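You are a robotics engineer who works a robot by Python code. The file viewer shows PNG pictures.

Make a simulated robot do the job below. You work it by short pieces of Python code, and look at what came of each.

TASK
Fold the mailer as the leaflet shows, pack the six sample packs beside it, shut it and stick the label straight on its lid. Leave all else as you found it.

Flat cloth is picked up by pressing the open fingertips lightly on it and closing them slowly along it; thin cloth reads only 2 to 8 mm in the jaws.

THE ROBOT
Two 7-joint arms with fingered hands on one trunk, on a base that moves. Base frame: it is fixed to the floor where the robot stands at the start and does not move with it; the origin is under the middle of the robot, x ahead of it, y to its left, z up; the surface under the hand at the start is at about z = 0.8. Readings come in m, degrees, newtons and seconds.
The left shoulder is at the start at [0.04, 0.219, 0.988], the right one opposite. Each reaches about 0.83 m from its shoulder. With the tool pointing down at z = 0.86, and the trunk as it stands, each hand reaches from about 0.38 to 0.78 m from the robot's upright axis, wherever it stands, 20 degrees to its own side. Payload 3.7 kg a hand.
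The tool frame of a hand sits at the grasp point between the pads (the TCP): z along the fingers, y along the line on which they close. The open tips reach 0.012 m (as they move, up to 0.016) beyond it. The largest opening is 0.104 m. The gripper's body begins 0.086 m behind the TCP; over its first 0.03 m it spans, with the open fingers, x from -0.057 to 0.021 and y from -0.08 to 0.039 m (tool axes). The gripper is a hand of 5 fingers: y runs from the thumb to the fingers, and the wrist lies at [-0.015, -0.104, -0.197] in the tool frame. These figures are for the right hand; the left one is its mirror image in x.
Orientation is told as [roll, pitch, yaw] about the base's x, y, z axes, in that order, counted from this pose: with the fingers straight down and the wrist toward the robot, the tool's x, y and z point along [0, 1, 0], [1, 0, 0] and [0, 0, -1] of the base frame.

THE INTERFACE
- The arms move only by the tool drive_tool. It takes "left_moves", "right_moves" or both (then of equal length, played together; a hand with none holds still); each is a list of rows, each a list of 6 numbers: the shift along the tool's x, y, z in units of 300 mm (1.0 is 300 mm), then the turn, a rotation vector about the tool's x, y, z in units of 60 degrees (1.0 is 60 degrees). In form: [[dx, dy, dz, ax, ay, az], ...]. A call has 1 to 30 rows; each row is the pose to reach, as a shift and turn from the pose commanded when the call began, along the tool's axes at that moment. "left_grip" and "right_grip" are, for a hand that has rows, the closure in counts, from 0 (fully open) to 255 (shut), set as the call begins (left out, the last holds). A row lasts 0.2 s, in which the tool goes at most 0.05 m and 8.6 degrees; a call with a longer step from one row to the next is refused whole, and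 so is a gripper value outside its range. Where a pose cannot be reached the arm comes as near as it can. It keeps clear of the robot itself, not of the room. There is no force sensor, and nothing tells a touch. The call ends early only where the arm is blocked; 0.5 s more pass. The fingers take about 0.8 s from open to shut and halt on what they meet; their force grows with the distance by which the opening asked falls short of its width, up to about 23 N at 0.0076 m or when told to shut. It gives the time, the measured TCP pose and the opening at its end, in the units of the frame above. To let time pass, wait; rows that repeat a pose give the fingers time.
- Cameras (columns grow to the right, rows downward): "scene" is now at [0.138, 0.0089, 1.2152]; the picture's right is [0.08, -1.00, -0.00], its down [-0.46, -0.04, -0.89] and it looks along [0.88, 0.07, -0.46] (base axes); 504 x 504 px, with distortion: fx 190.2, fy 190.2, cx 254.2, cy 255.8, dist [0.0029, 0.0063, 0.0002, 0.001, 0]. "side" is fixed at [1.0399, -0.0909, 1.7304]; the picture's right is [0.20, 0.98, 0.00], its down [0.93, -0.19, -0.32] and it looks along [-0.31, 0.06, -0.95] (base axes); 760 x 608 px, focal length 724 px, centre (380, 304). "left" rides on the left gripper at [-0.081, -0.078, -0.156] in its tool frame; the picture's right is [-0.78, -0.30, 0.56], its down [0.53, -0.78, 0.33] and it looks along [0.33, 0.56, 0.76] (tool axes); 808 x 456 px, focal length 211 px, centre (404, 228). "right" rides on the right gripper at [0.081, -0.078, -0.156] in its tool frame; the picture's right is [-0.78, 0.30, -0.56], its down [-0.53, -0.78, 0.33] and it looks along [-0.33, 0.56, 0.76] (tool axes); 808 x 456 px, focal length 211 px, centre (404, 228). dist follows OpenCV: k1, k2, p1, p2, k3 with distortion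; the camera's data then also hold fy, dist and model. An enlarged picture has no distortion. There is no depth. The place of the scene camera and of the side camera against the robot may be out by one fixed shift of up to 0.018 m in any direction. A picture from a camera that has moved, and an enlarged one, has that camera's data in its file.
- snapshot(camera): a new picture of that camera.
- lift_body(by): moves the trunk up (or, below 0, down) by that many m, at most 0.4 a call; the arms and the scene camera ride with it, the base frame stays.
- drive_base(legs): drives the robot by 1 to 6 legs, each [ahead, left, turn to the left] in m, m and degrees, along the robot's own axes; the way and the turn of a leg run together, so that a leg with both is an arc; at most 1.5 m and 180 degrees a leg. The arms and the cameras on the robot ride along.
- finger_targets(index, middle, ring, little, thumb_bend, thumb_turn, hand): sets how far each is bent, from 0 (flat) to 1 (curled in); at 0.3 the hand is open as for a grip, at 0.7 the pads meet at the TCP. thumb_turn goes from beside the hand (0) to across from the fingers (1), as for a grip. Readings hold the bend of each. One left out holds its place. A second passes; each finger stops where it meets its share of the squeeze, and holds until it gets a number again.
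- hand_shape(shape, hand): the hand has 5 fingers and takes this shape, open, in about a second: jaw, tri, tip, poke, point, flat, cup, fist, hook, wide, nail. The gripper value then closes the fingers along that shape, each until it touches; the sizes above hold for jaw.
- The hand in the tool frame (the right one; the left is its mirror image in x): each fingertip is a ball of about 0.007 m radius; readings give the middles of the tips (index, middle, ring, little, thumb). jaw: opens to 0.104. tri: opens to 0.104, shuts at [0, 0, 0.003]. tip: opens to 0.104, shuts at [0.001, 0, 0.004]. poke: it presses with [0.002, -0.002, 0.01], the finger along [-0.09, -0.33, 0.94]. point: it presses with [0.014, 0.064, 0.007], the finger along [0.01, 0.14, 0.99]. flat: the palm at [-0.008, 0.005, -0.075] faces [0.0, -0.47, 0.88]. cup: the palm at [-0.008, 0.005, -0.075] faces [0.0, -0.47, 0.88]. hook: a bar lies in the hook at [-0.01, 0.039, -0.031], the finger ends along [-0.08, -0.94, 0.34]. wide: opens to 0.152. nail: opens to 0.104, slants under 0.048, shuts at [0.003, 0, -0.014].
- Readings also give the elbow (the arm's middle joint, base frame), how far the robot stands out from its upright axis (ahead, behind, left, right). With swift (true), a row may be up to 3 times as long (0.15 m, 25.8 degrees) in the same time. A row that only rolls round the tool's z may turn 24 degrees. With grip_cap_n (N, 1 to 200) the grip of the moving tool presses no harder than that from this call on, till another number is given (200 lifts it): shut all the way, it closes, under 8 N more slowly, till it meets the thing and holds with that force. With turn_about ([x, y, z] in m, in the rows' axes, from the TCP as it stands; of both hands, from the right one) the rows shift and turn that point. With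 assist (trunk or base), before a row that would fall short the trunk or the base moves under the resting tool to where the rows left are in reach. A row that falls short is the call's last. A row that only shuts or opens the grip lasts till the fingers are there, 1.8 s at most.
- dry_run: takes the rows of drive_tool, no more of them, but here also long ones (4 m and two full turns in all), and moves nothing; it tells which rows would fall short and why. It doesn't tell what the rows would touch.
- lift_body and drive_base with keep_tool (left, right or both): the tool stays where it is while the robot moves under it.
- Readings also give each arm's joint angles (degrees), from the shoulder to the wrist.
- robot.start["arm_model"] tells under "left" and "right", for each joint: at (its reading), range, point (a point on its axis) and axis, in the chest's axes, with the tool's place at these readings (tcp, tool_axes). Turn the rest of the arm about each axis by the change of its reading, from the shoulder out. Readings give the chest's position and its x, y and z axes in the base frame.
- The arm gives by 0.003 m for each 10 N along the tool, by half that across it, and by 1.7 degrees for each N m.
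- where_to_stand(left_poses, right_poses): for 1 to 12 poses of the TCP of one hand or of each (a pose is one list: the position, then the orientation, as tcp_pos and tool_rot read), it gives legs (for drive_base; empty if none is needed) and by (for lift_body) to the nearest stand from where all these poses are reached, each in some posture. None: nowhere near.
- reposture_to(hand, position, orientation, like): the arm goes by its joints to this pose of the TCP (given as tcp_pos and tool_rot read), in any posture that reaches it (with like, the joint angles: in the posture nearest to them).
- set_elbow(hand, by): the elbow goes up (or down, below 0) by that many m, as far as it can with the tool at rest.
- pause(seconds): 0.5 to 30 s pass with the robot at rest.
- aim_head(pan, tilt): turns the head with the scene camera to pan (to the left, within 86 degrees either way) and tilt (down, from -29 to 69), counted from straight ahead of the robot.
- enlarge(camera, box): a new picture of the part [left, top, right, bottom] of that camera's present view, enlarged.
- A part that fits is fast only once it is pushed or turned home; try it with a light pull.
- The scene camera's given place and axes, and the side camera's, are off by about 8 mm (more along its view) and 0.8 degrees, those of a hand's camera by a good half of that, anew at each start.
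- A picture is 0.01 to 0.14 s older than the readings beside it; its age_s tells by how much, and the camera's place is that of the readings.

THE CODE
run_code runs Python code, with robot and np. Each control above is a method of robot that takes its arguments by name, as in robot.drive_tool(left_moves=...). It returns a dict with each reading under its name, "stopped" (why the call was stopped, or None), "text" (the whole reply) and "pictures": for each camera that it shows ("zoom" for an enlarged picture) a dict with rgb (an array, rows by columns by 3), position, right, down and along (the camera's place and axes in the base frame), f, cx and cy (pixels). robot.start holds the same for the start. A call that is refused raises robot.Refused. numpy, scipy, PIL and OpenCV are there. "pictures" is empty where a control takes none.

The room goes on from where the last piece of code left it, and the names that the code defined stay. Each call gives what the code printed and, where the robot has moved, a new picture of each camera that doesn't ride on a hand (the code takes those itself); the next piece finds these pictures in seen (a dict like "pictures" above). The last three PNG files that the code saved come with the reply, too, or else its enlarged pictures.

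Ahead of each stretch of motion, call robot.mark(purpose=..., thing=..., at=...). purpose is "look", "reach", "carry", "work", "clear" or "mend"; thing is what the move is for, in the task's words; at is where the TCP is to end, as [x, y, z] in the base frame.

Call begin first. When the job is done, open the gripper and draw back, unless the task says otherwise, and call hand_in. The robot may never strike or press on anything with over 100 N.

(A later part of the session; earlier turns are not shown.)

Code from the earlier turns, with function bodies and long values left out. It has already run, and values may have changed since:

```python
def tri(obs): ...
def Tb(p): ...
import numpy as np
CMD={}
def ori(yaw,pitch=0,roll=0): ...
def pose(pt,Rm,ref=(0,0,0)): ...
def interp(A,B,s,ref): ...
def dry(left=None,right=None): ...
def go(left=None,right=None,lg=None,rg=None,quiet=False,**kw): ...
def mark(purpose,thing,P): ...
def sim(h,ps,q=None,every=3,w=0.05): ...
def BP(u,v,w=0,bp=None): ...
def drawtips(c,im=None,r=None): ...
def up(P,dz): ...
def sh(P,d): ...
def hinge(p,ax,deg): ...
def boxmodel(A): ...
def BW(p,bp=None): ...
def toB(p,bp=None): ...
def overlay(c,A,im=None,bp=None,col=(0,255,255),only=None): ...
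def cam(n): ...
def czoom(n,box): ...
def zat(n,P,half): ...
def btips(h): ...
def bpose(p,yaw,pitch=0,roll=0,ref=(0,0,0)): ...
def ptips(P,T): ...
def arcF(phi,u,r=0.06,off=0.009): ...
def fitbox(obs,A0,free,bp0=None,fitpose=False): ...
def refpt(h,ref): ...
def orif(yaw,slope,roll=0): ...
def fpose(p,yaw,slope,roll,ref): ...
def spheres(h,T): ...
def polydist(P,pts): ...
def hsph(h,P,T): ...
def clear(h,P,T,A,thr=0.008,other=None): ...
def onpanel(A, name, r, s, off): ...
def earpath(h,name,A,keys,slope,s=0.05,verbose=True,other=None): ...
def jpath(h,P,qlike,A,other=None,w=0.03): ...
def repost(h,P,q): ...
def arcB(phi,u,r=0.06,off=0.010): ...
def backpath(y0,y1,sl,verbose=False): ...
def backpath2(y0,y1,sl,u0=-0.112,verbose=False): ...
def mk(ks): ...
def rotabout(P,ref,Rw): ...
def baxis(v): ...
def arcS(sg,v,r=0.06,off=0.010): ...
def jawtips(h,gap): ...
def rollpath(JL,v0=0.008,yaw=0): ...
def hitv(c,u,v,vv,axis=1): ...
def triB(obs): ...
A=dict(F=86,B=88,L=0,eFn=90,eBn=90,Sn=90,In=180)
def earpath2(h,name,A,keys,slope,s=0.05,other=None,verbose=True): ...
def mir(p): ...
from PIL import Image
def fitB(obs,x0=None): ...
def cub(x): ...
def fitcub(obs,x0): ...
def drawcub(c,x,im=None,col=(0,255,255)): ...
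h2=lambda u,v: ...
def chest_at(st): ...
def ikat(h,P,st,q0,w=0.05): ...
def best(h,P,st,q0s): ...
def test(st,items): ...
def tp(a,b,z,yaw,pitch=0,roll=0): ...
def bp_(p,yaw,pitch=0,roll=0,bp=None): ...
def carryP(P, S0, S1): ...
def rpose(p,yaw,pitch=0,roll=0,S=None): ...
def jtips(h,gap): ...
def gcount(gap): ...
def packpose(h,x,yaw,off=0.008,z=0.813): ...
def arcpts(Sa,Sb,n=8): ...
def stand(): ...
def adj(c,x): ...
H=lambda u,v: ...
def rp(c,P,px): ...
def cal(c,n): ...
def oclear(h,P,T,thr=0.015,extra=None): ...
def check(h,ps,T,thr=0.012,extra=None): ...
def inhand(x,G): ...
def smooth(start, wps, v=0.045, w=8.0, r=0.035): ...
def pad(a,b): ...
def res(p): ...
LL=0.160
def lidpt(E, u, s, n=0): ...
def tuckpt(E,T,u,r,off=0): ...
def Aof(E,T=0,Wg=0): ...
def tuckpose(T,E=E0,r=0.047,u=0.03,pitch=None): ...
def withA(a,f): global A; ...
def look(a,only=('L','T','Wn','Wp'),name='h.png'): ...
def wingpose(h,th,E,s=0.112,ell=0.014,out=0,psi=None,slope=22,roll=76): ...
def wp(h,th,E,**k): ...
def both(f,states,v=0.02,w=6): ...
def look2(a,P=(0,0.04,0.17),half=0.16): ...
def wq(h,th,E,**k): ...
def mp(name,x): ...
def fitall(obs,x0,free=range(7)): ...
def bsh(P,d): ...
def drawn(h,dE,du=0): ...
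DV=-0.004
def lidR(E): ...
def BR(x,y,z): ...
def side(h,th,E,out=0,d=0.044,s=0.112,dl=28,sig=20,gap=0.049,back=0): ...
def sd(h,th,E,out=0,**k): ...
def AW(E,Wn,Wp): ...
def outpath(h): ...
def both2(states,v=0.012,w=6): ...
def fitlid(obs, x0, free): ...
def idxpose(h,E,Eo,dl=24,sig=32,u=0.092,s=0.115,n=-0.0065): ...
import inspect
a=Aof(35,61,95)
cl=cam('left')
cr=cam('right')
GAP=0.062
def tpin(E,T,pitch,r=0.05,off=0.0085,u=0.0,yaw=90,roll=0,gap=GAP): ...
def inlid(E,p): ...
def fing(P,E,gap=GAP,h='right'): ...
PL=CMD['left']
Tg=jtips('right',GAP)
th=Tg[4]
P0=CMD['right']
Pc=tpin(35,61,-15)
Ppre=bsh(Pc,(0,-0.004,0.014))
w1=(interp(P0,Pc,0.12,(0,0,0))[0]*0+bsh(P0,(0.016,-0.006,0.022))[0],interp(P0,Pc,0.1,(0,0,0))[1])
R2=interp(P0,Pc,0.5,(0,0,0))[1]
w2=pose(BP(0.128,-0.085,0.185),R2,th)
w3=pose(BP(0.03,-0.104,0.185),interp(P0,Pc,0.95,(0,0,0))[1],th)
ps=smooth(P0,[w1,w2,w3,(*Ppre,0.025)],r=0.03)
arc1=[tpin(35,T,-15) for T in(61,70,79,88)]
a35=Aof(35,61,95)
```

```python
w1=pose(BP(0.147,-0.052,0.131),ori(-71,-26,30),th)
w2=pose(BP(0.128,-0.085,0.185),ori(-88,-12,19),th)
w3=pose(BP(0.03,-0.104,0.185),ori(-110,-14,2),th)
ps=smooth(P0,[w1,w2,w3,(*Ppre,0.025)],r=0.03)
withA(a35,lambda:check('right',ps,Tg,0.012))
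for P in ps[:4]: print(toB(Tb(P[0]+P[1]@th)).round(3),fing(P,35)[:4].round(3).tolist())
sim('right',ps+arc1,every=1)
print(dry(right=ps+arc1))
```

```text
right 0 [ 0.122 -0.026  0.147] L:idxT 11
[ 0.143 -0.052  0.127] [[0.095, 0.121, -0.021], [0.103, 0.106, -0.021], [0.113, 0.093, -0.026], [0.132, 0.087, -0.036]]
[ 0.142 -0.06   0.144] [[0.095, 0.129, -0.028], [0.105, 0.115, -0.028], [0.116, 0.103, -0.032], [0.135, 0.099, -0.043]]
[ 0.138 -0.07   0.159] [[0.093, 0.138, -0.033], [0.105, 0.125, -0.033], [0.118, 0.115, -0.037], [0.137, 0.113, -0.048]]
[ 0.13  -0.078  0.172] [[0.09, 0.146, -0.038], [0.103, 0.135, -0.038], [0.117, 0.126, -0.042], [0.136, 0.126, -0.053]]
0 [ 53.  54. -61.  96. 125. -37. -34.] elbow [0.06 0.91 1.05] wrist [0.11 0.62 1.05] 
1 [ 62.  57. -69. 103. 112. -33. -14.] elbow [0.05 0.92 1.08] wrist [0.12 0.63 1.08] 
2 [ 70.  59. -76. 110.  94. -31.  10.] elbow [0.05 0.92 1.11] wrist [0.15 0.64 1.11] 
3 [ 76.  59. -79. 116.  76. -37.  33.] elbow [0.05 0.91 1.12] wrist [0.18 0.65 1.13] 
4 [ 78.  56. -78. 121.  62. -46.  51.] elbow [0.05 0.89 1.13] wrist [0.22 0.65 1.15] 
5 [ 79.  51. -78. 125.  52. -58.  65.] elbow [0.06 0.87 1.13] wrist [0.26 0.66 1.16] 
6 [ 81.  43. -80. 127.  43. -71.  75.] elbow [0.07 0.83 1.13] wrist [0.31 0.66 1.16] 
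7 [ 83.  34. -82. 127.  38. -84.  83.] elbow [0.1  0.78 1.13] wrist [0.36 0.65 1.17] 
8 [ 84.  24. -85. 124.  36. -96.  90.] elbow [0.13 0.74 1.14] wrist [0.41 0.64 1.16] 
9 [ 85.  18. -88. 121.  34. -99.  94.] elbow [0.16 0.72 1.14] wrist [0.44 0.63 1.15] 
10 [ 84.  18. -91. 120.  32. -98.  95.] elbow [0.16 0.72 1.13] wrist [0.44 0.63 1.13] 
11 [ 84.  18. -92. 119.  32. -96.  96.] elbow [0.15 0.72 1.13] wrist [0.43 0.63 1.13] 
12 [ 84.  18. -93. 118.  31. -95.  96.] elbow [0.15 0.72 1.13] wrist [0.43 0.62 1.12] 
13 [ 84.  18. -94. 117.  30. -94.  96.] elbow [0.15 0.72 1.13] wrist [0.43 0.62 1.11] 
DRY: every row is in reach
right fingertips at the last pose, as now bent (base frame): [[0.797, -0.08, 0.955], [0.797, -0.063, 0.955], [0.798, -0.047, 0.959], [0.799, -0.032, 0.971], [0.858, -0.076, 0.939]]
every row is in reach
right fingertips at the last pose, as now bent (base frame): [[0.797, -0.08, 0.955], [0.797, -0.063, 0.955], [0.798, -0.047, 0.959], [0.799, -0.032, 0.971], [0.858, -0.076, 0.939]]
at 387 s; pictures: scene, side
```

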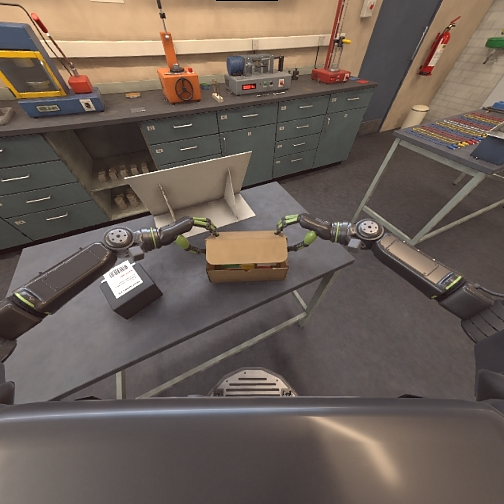

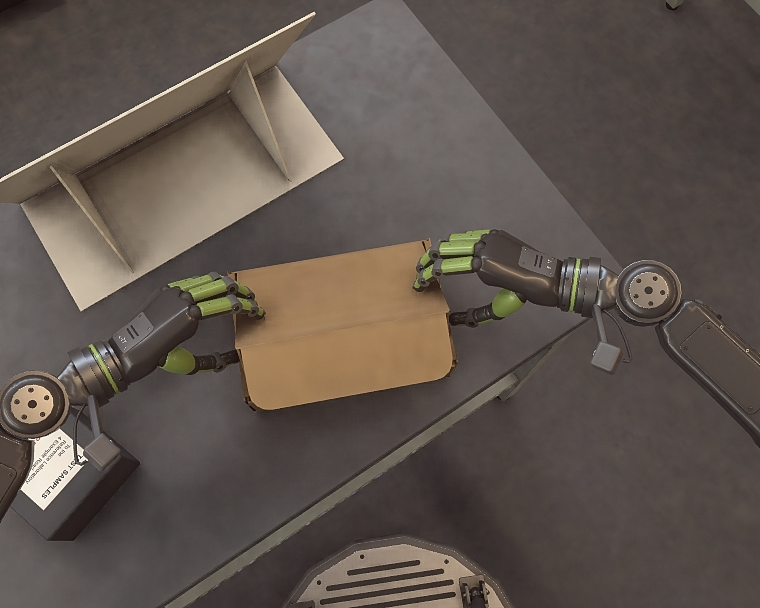

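```python
mark('reach','tuck of the lid',Ppre)
go(right=ps,rg=gcount(GAP))
c3,cb=look2(a35,P=(0,-0.01,0.12),half=0.18)
cl=cam('left');cr=cam('right')
Image.fromarray(np.vstack([drawtips(cl,overlay(cl,a35,only=['L','T','F'])),drawtips(cr,overlay(cr,a35,only=['L','T','F']))])).save('h.png')
print(btips('right').round(4))
```

```text
right tcp(tab) [0.3918 0.4885 0.986 ] ypr [-112.6  -15.1    0. ] w 0.0596 err(mm) [-0.2  2.1  0.6] rot [-0.1  0.   0. ]
   q [87.4, 18.4, -90.1, 121.9, 35.6, -98.8, 96.3] bend [0.46, 0.46, 0.46, 0.46, 0.49, 0.99]
[[-0.0044 -0.0299  0.1884]
 [ 0.0118 -0.0296  0.1885]
 [ 0.0279 -0.0297  0.1928]
 [ 0.0447 -0.0294  0.2052]
 [ 0.0013 -0.1038  0.1696]]
at 389 s; pictures: scene, side, s.png, c.png, h.png
```

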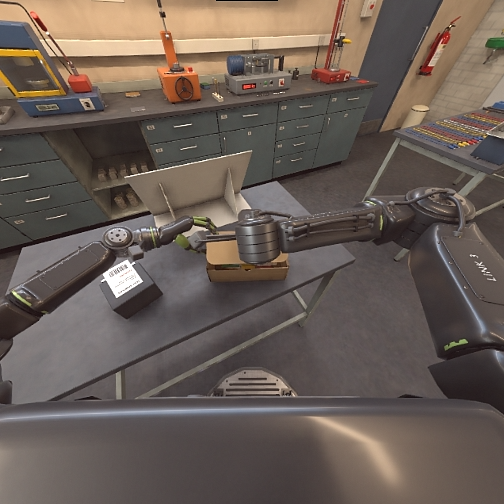

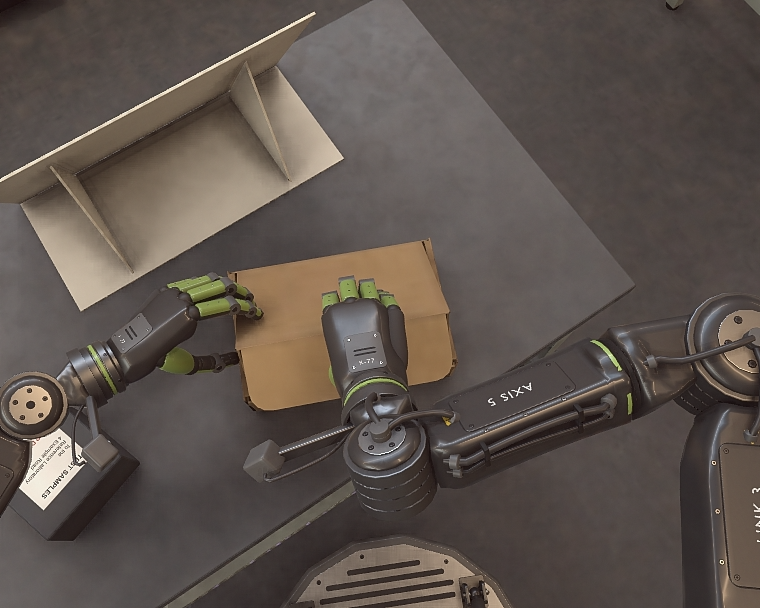

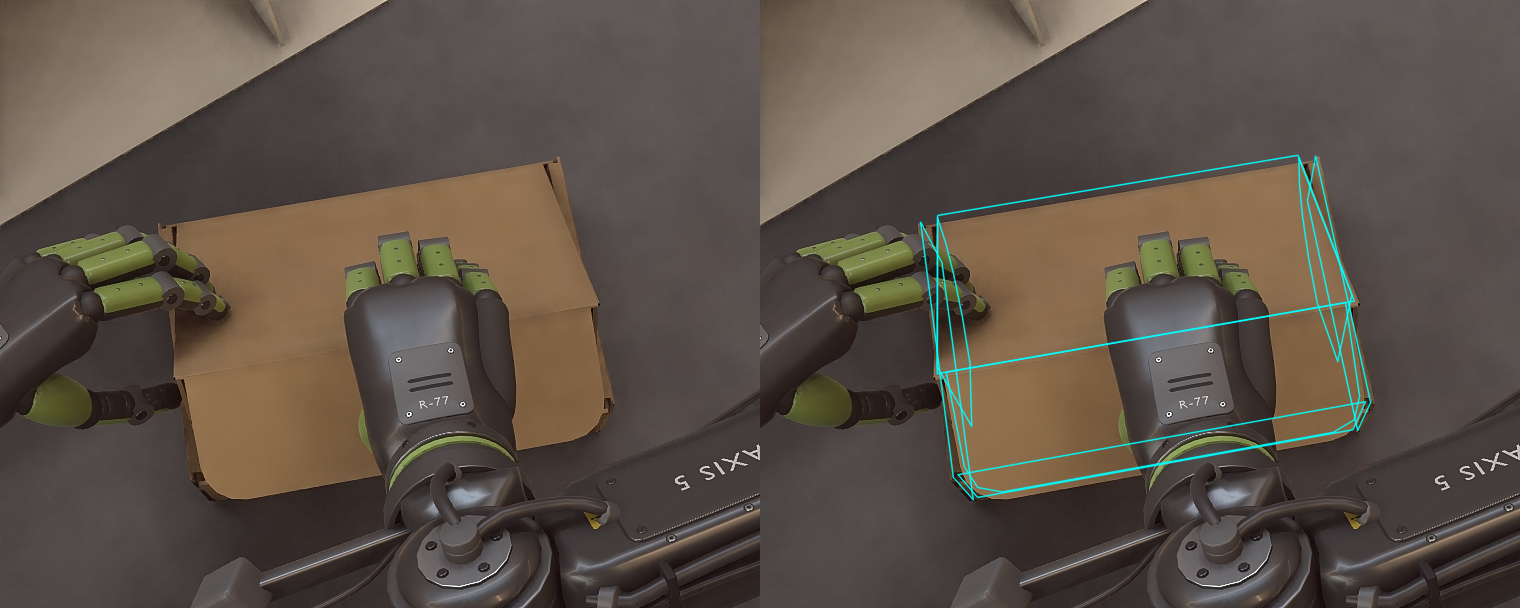

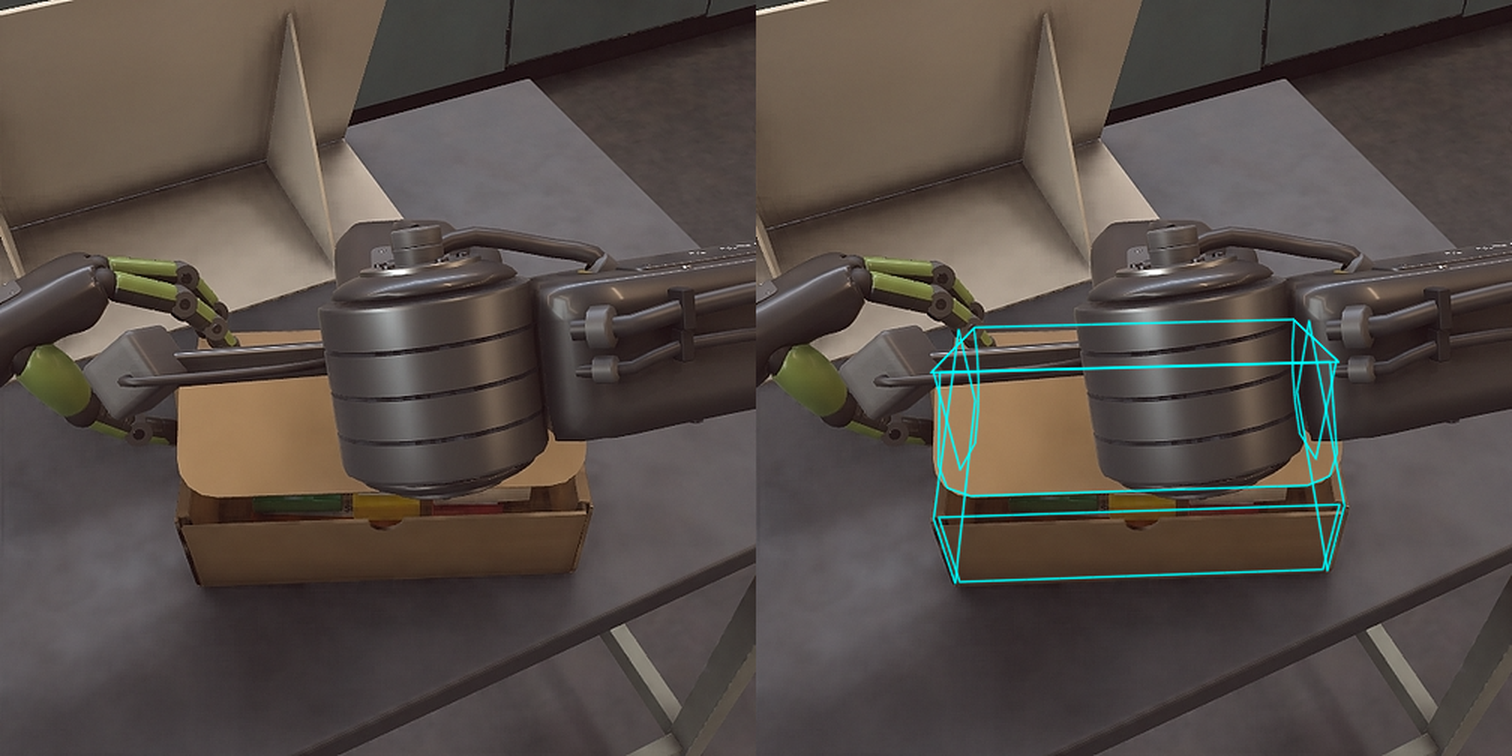

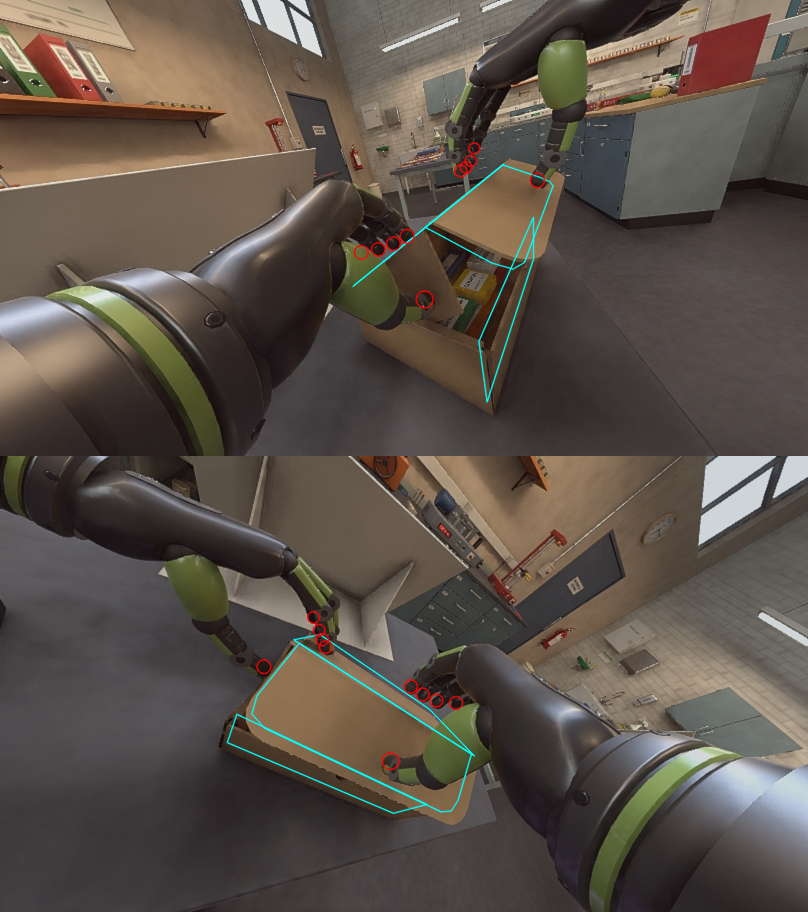

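```python
arc=[tpin(35,T,-15) for T in(60,69,78,87,95,102)]
mark('work','tuck of the lid',arc[-1])
go(right=arc)
a2=Aof(35,102,95)
c3,cb=look2(a2,P=(0,-0.01,0.12),half=0.18)
cl=cam('left');cr=cam('right')
zl=zat('left',BW((-0.03,-0.06,0.11)),0.09)
Image.fromarray(np.vstack([drawtips(zl),drawtips(cr,overlay(cr,a2,only=['L','T','F']))])).save('h.png')
print(btips('right').round(4),zl['rgb'].shape)
```

```text
right tcp(tab) [0.3834 0.4652 0.9435] ypr [-112.4  -14.7    0. ] w 0.0646 err(mm) [1.1 2.1 0.5] rot [ 0.3 -0.1  0.2]
   q [83.7, 18.6, -94.4, 115.9, 30.3, -91.8, 95.6] bend [0.46, 0.46, 0.46, 0.46, 0.44, 0.99]
[[-0.0057 -0.0051  0.1456]
 [ 0.0105 -0.0048  0.1458]
 [ 0.0266 -0.0048  0.15  ]
 [ 0.0434 -0.0044  0.1624]
 [-0.0001 -0.0817  0.1276]] (456, 808, 3)
at 391 s; pictures: scene, side, s.png, c.png, h.png
```

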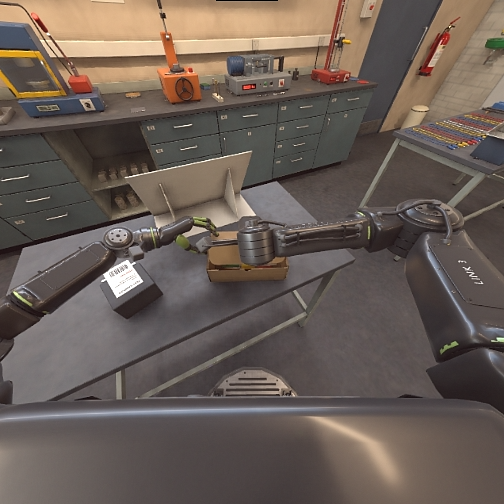

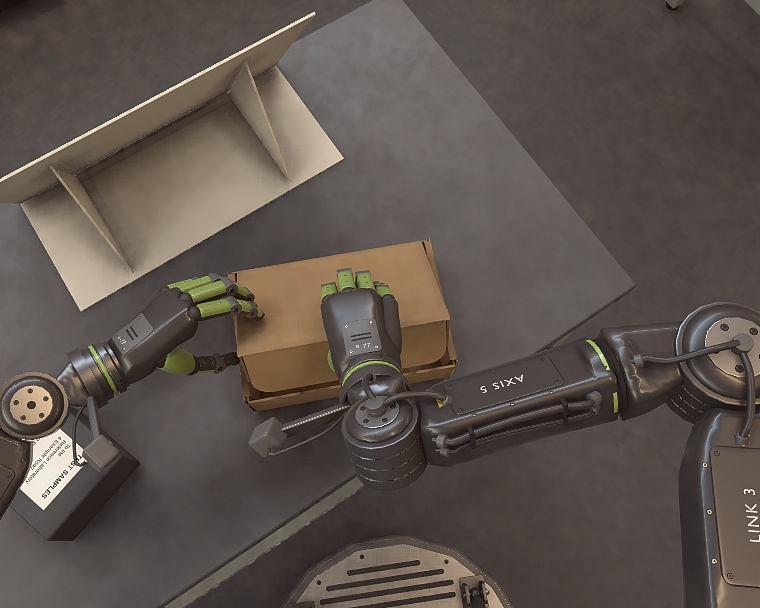

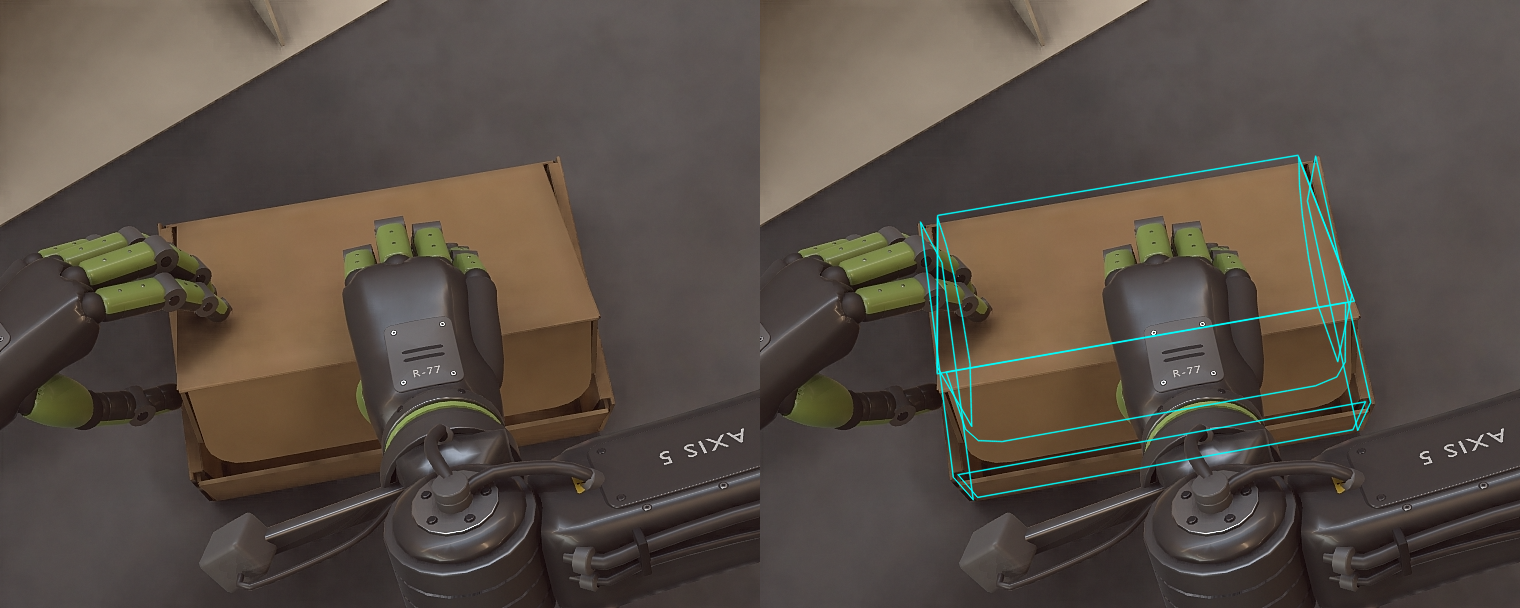

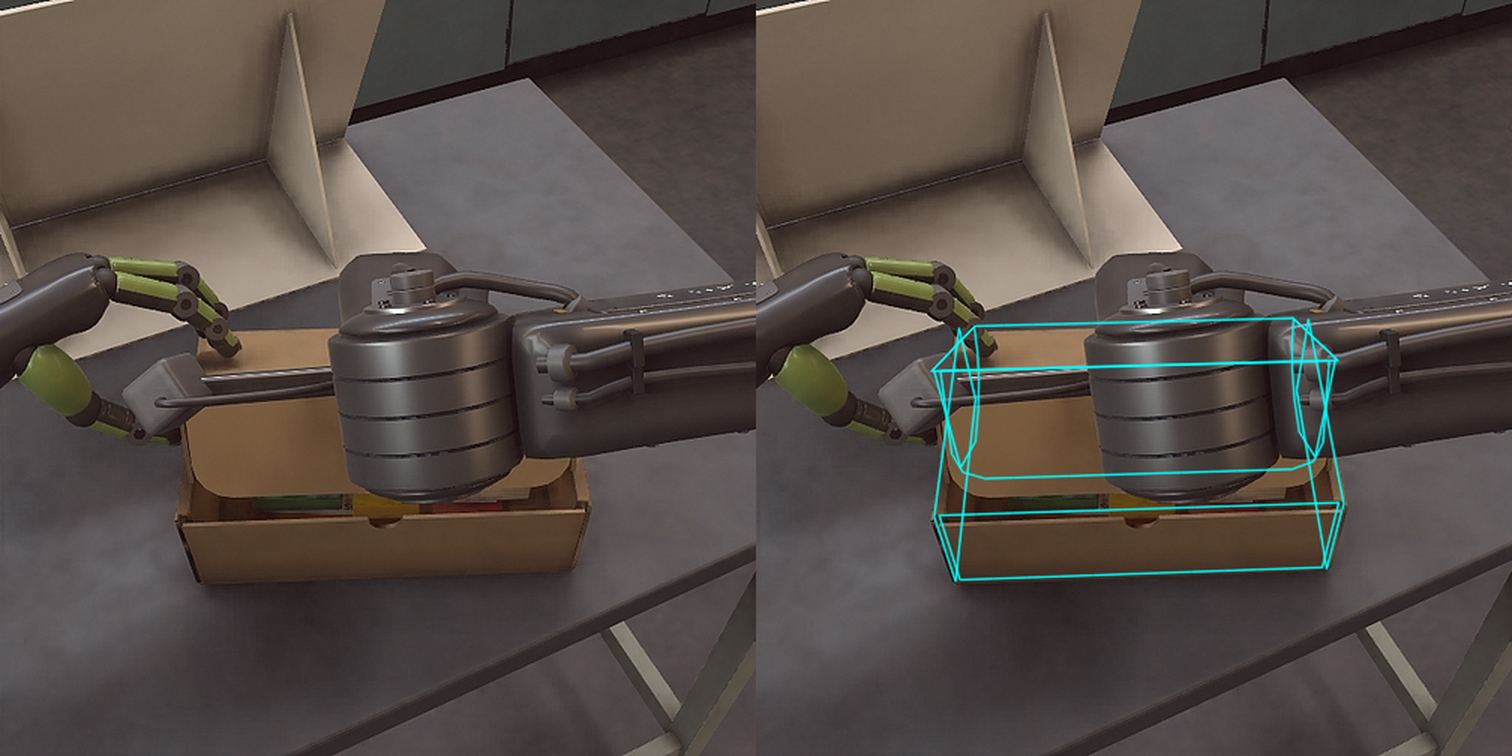

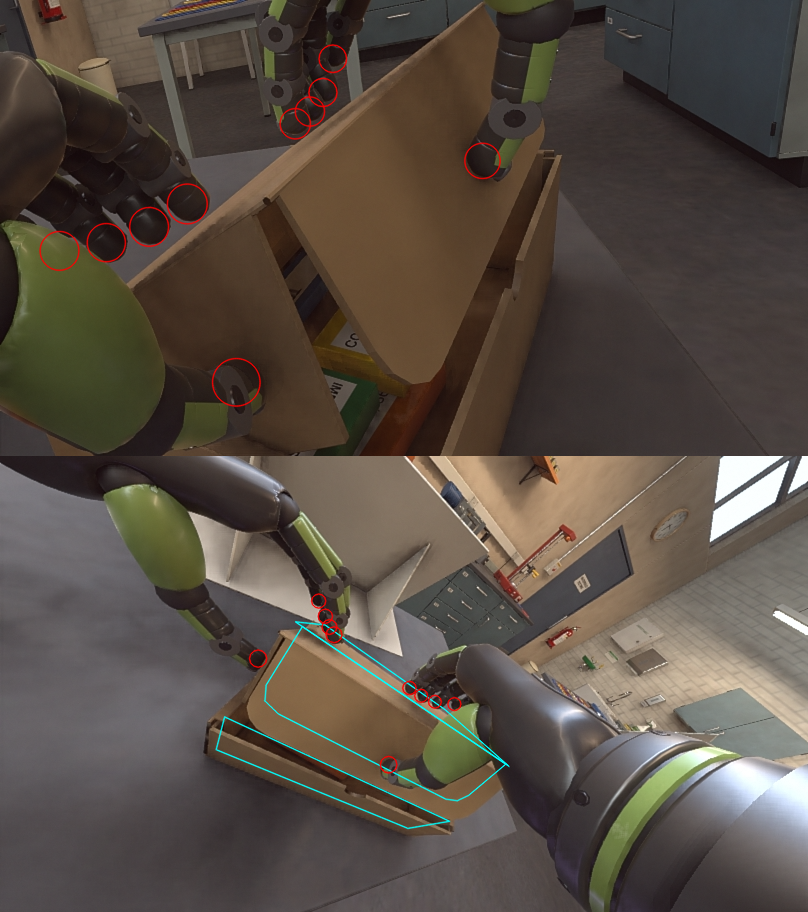

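```python
z1=zat('side',BW((-0.10,-0.065,0.11)),0.06);z2=zat('side',BW((0.10,-0.065,0.11)),0.06)
Image.fromarray(np.hstack([z1['rgb'],z2['rgb']])).save('s.png')
zl=zat('left',BW((-0.08,-0.06,0.085)),0.085);zr=zat('right',BW((-0.06,-0.07,0.09)),0.085)
Image.fromarray(np.vstack([zl['rgb'],zr['rgb']])).save('h.png')
cb=zat('scene',BW((0,-0.06,0.08)),0.16);Image.fromarray(cb['rgb']).resize((1008,1008),Image.LANCZOS).save('c.png');print(cb['rgb'].shape,z1['rgb'].shape)
```

```text
(504, 504, 3) (608, 760, 3)
at 391 s; pictures: s.png, h.png, c.png
```

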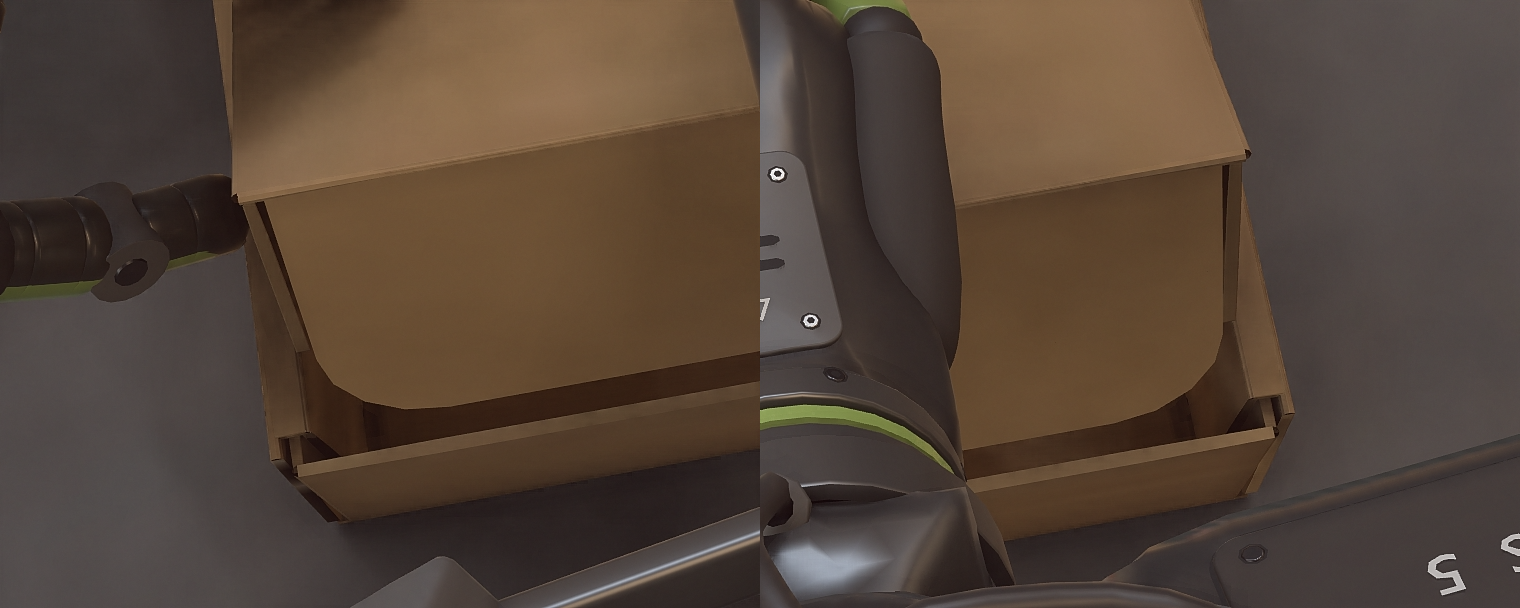

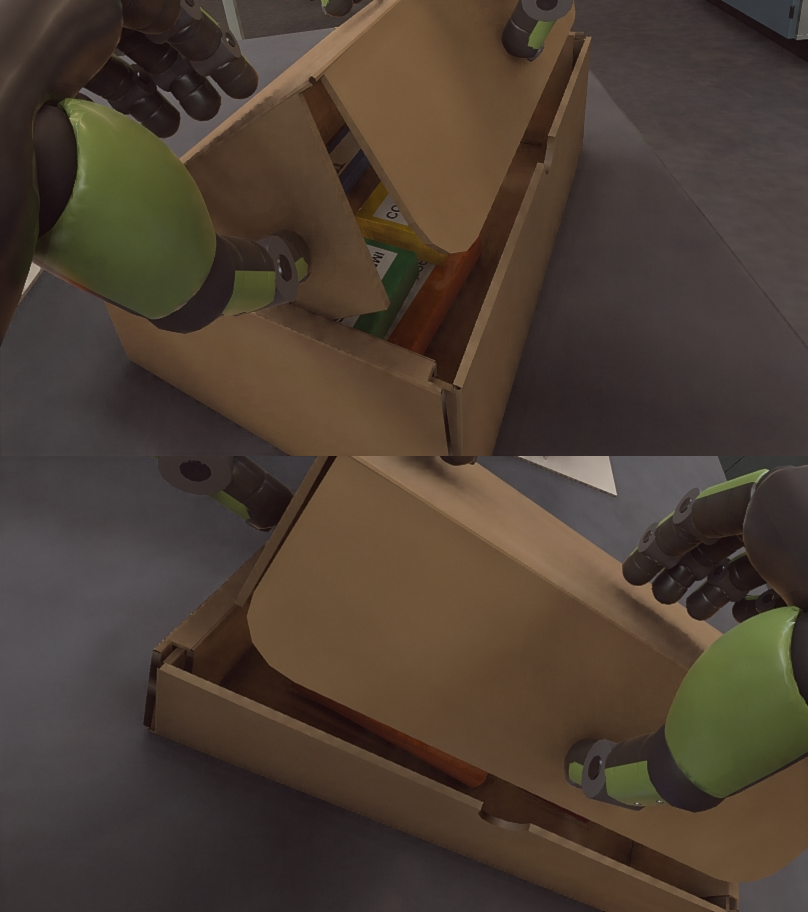

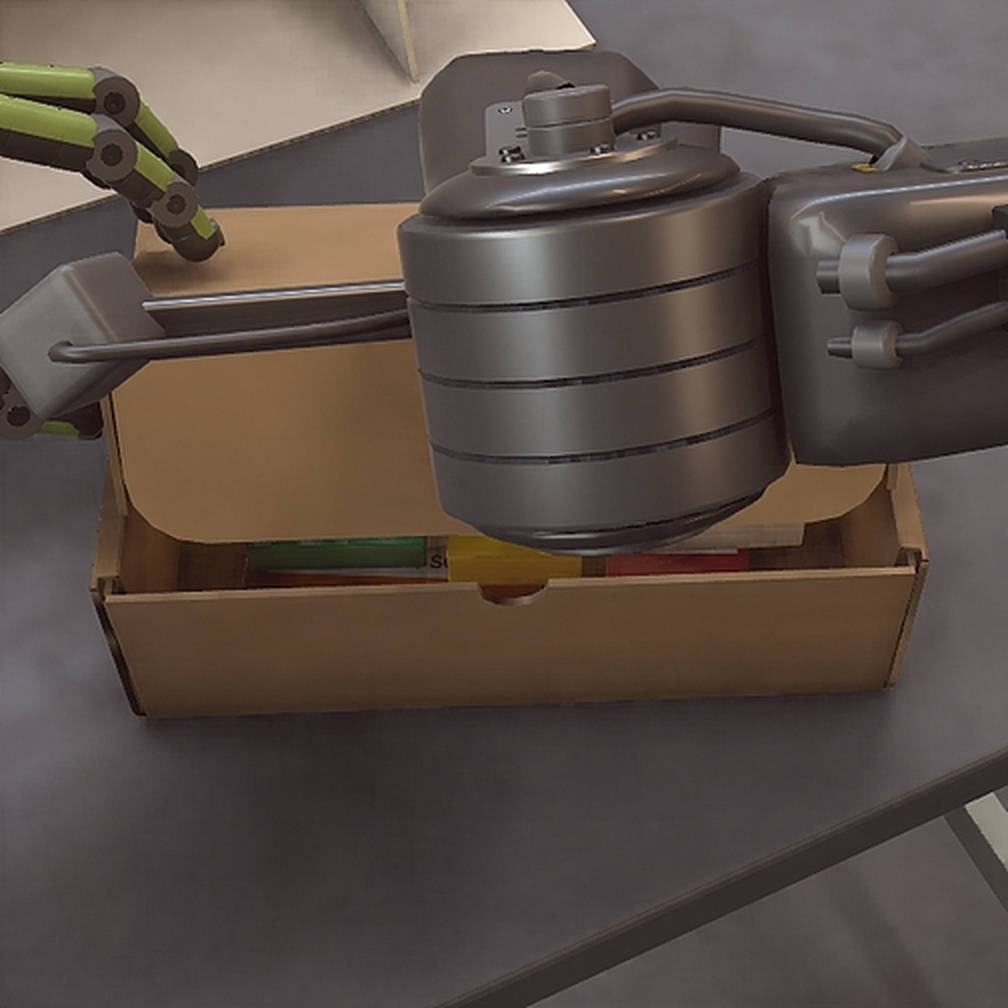

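```python
def tB(obs): 
    r=tri(obs); r=r[0] if isinstance(r,tuple) else r
    return r
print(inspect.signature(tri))
for nm,obs in dict(FwL=[(z1,301,475),(cb,52.5,301.5)],FwR=[(z2,515,437),(cb,456,286.5)],TL=[(z1,405,409),(cb,102.5,271)],
                   FwLl=[(z1,301,475),(zl,459,389)],TLl=[(z1,405,409),(zl,464,252)],KLl=[(z1,239,203),(zl,320,78)],
                   FwLr=[(z1,301,475),(zr,160,212)],TLr=[(z1,405,409),(zr,295,228)],
                   FwLlr=[(zl,459,389),(zr,160,212)],TLlr=[(zl,464,252),(zr,295,228)]).items():
    r=tri(obs);print(nm,r, toB(np.array(r[0] if isinstance(r,tuple) else r)).round(4))
```

```text
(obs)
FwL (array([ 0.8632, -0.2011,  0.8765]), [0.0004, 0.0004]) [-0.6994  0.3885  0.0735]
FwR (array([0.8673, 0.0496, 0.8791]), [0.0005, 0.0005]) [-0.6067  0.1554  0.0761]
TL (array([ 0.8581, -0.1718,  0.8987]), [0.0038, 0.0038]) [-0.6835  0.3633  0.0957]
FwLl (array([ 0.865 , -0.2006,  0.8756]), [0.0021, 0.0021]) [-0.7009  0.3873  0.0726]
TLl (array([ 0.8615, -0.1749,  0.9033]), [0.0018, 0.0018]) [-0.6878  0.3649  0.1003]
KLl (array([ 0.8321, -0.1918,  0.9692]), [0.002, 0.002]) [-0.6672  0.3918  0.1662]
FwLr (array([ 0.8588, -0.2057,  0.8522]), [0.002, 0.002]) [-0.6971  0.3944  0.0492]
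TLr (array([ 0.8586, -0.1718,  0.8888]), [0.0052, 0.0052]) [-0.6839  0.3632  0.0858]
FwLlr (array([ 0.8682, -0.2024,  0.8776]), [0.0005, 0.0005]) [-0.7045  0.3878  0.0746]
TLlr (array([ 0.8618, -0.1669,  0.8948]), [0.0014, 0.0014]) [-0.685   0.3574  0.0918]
at 391 s; pictures: none, as the robot has not moved
```

```python
def ray2(c,px):
    d=c['along']+c['right']*(px[0]-c['cx'])/c['f']+c['down']*(px[1]-c['cy'])/c['f']
    o=toB(Tb(c['position']));d=toB(Tb(c['position']+d))-o
    return o[1:],d[1:]/np.linalg.norm(d[1:])
def x2(rs):
    M=np.array([[d[1],-d[0]] for o,d in rs]);b=np.array([d[1]*o[0]-d[0]*o[1] for o,d in rs])
    x=np.linalg.lstsq(M,b,rcond=None)[0];return x,(M@x-b)
obs=dict(F=dict(side=(z1,(500,441)),scene=(cb,(150,297.7)),left=(zl,(500,277)),right=(zr,(320,283))),
         T=dict(side=(z1,(500,399)),scene=(cb,(150,270)),left=(zl,(487,215)),right=(zr,(380,269))))
for k,o in obs.items():
    rs={n:ray2(*v) for n,v in o.items()}
    print(k,{n:round(np.degrees(np.arctan2(-d[1],d[0])),1) for n,(p,d) in rs.items()})
    for pr in[('side','scene'),('left','right'),('side','left'),('side','scene','left','right')]:
        x,e=x2([rs[n] for n in pr]);print('  ',pr,x.round(4),e.round(4))
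for nm,o in dict(K=[(z1,239,203),(zl,320,78)],F=[(z1,301,475),(zl,459,389)],Fs=[(z1,301,475),(cb,52.5,301.5)]).items(): print(nm,toB(Tb(tri(o)[0])).round(4))
```

```text
F {'side': np.float64(78.1), 'scene': np.float64(55.9), 'left': np.float64(74.4), 'right': np.float64(70.7)}
   ('side', 'scene') [-0.0881  0.0749] [0. 0.]
   ('left', 'right') [-0.0859  0.0531] [0. 0.]
   ('side', 'left') [-0.0761  0.0178] [0. 0.]
   ('side', 'scene', 'left', 'right') [-0.0917  0.0782] [ 0.0028  0.0011 -0.0011 -0.0028]
T {'side': np.float64(77.5), 'scene': np.float64(54.2), 'left': np.float64(70.4), 'right': np.float64(67.5)}
   ('side', 'scene') [-0.0851  0.0999] [-0.  0.]
   ('left', 'right') [-0.0762  0.0639] [-0. -0.]
   ('side', 'left') [-0.0786  0.0707] [-0. -0.]
   ('side', 'scene', 'left', 'right') [-0.0881  0.1011] [ 0.0027  0.0018 -0.0012 -0.0032]
K [-0.1165 -0.0564  0.1662]
F [-0.1249 -0.0894  0.0726]
Fs [-0.1254 -0.0876  0.0735]
at 391 s; pictures: none, as the robot has not moved
```

```python
Uw=BW((1,0,0))-BW((0,0,0))
from scipy.spatial.transform import Rotation as Rot
def about(P,pt_box,deg):
    c=BW(pt_box);Rw=Rot.from_rotvec(Uw*np.radians(deg)).as_matrix();return c+Rw@(P[0]-c),Rw@P[1]
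HG=(0,0.081+DV,0.0785)
Pn=CMD['right']
def stage(P,push,tilt,down):
    Q=bsh(P,(0,0.92*push,-0.4*push))
    Q=about(Q,toB(Tb(Q[0]+Q[1]@th)),-tilt)
    return about(Q,HG,down)
ps=[stage(Pn,0.0035,1.5,0.5),stage(Pn,0.006,3,2),stage(Pn,0.006,3,4)]
for P in [Pn]+ps: print(toB(Tb(P[0]+P[1]@th)).round(4),toB(Tb(P[0]+P[1]@Tg[0])).round(4))
mark('work','tuck of the lid',ps[-1])
go(right=ps)
def lk():
    global z1,z2,zl,zr,cb
    z1=zat('side',BW((-0.10,-0.065,0.09)),0.06);z2=zat('side',BW((0.10,-0.065,0.09)),0.06)
    Image.fromarray(np.hstack([z1['rgb'],z2['rgb']])).save('s.png')
    zl=zat('left',BW((-0.08,-0.06,0.085)),0.085);zr=zat('right',BW((-0.06,-0.07,0.09)),0.085)
    Image.fromarray(np.vstack([zl['rgb'],zr['rgb']])).save('h.png')
    cb=zat('scene',BW((0,-0.06,0.08)),0.16);Image.fromarray(cb['rgb']).resize((1008,1008),Image.LANCZOS).save('c.png')
lk();print(btips('right').round(4))
```

```text
[ 0.     -0.0766  0.1276] [-0.006  -0.0019  0.1465]
[ 0.     -0.0737  0.1249] [-0.006   0.0012  0.1425]
[ 0.     -0.0726  0.12  ] [-0.006   0.0024  0.1376]
[-0.     -0.0739  0.1147] [-0.006   0.0004  0.135 ]
right tcp(tab) [0.3819 0.4618 0.9305] ypr [-112.5  -15.8    0.2] w 0.0615 err(mm) [ 0.5  1.  -0.3] rot [ 0.1 -0.3  0.2]
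   q [82.1, 18.5, -95.8, 115.3, 27.0, -91.2, 96.6] bend [0.46, 0.46, 0.46, 0.46, 0.47, 1.0]
[[-0.0056 -0.0015  0.1333]
 [ 0.0106 -0.0012  0.1335]
 [ 0.0267 -0.0013  0.1376]
 [ 0.0435 -0.0011  0.15  ]
 [ 0.001  -0.074   0.1138]]
at 392 s; pictures: scene, side, s.png, h.png, c.png
```

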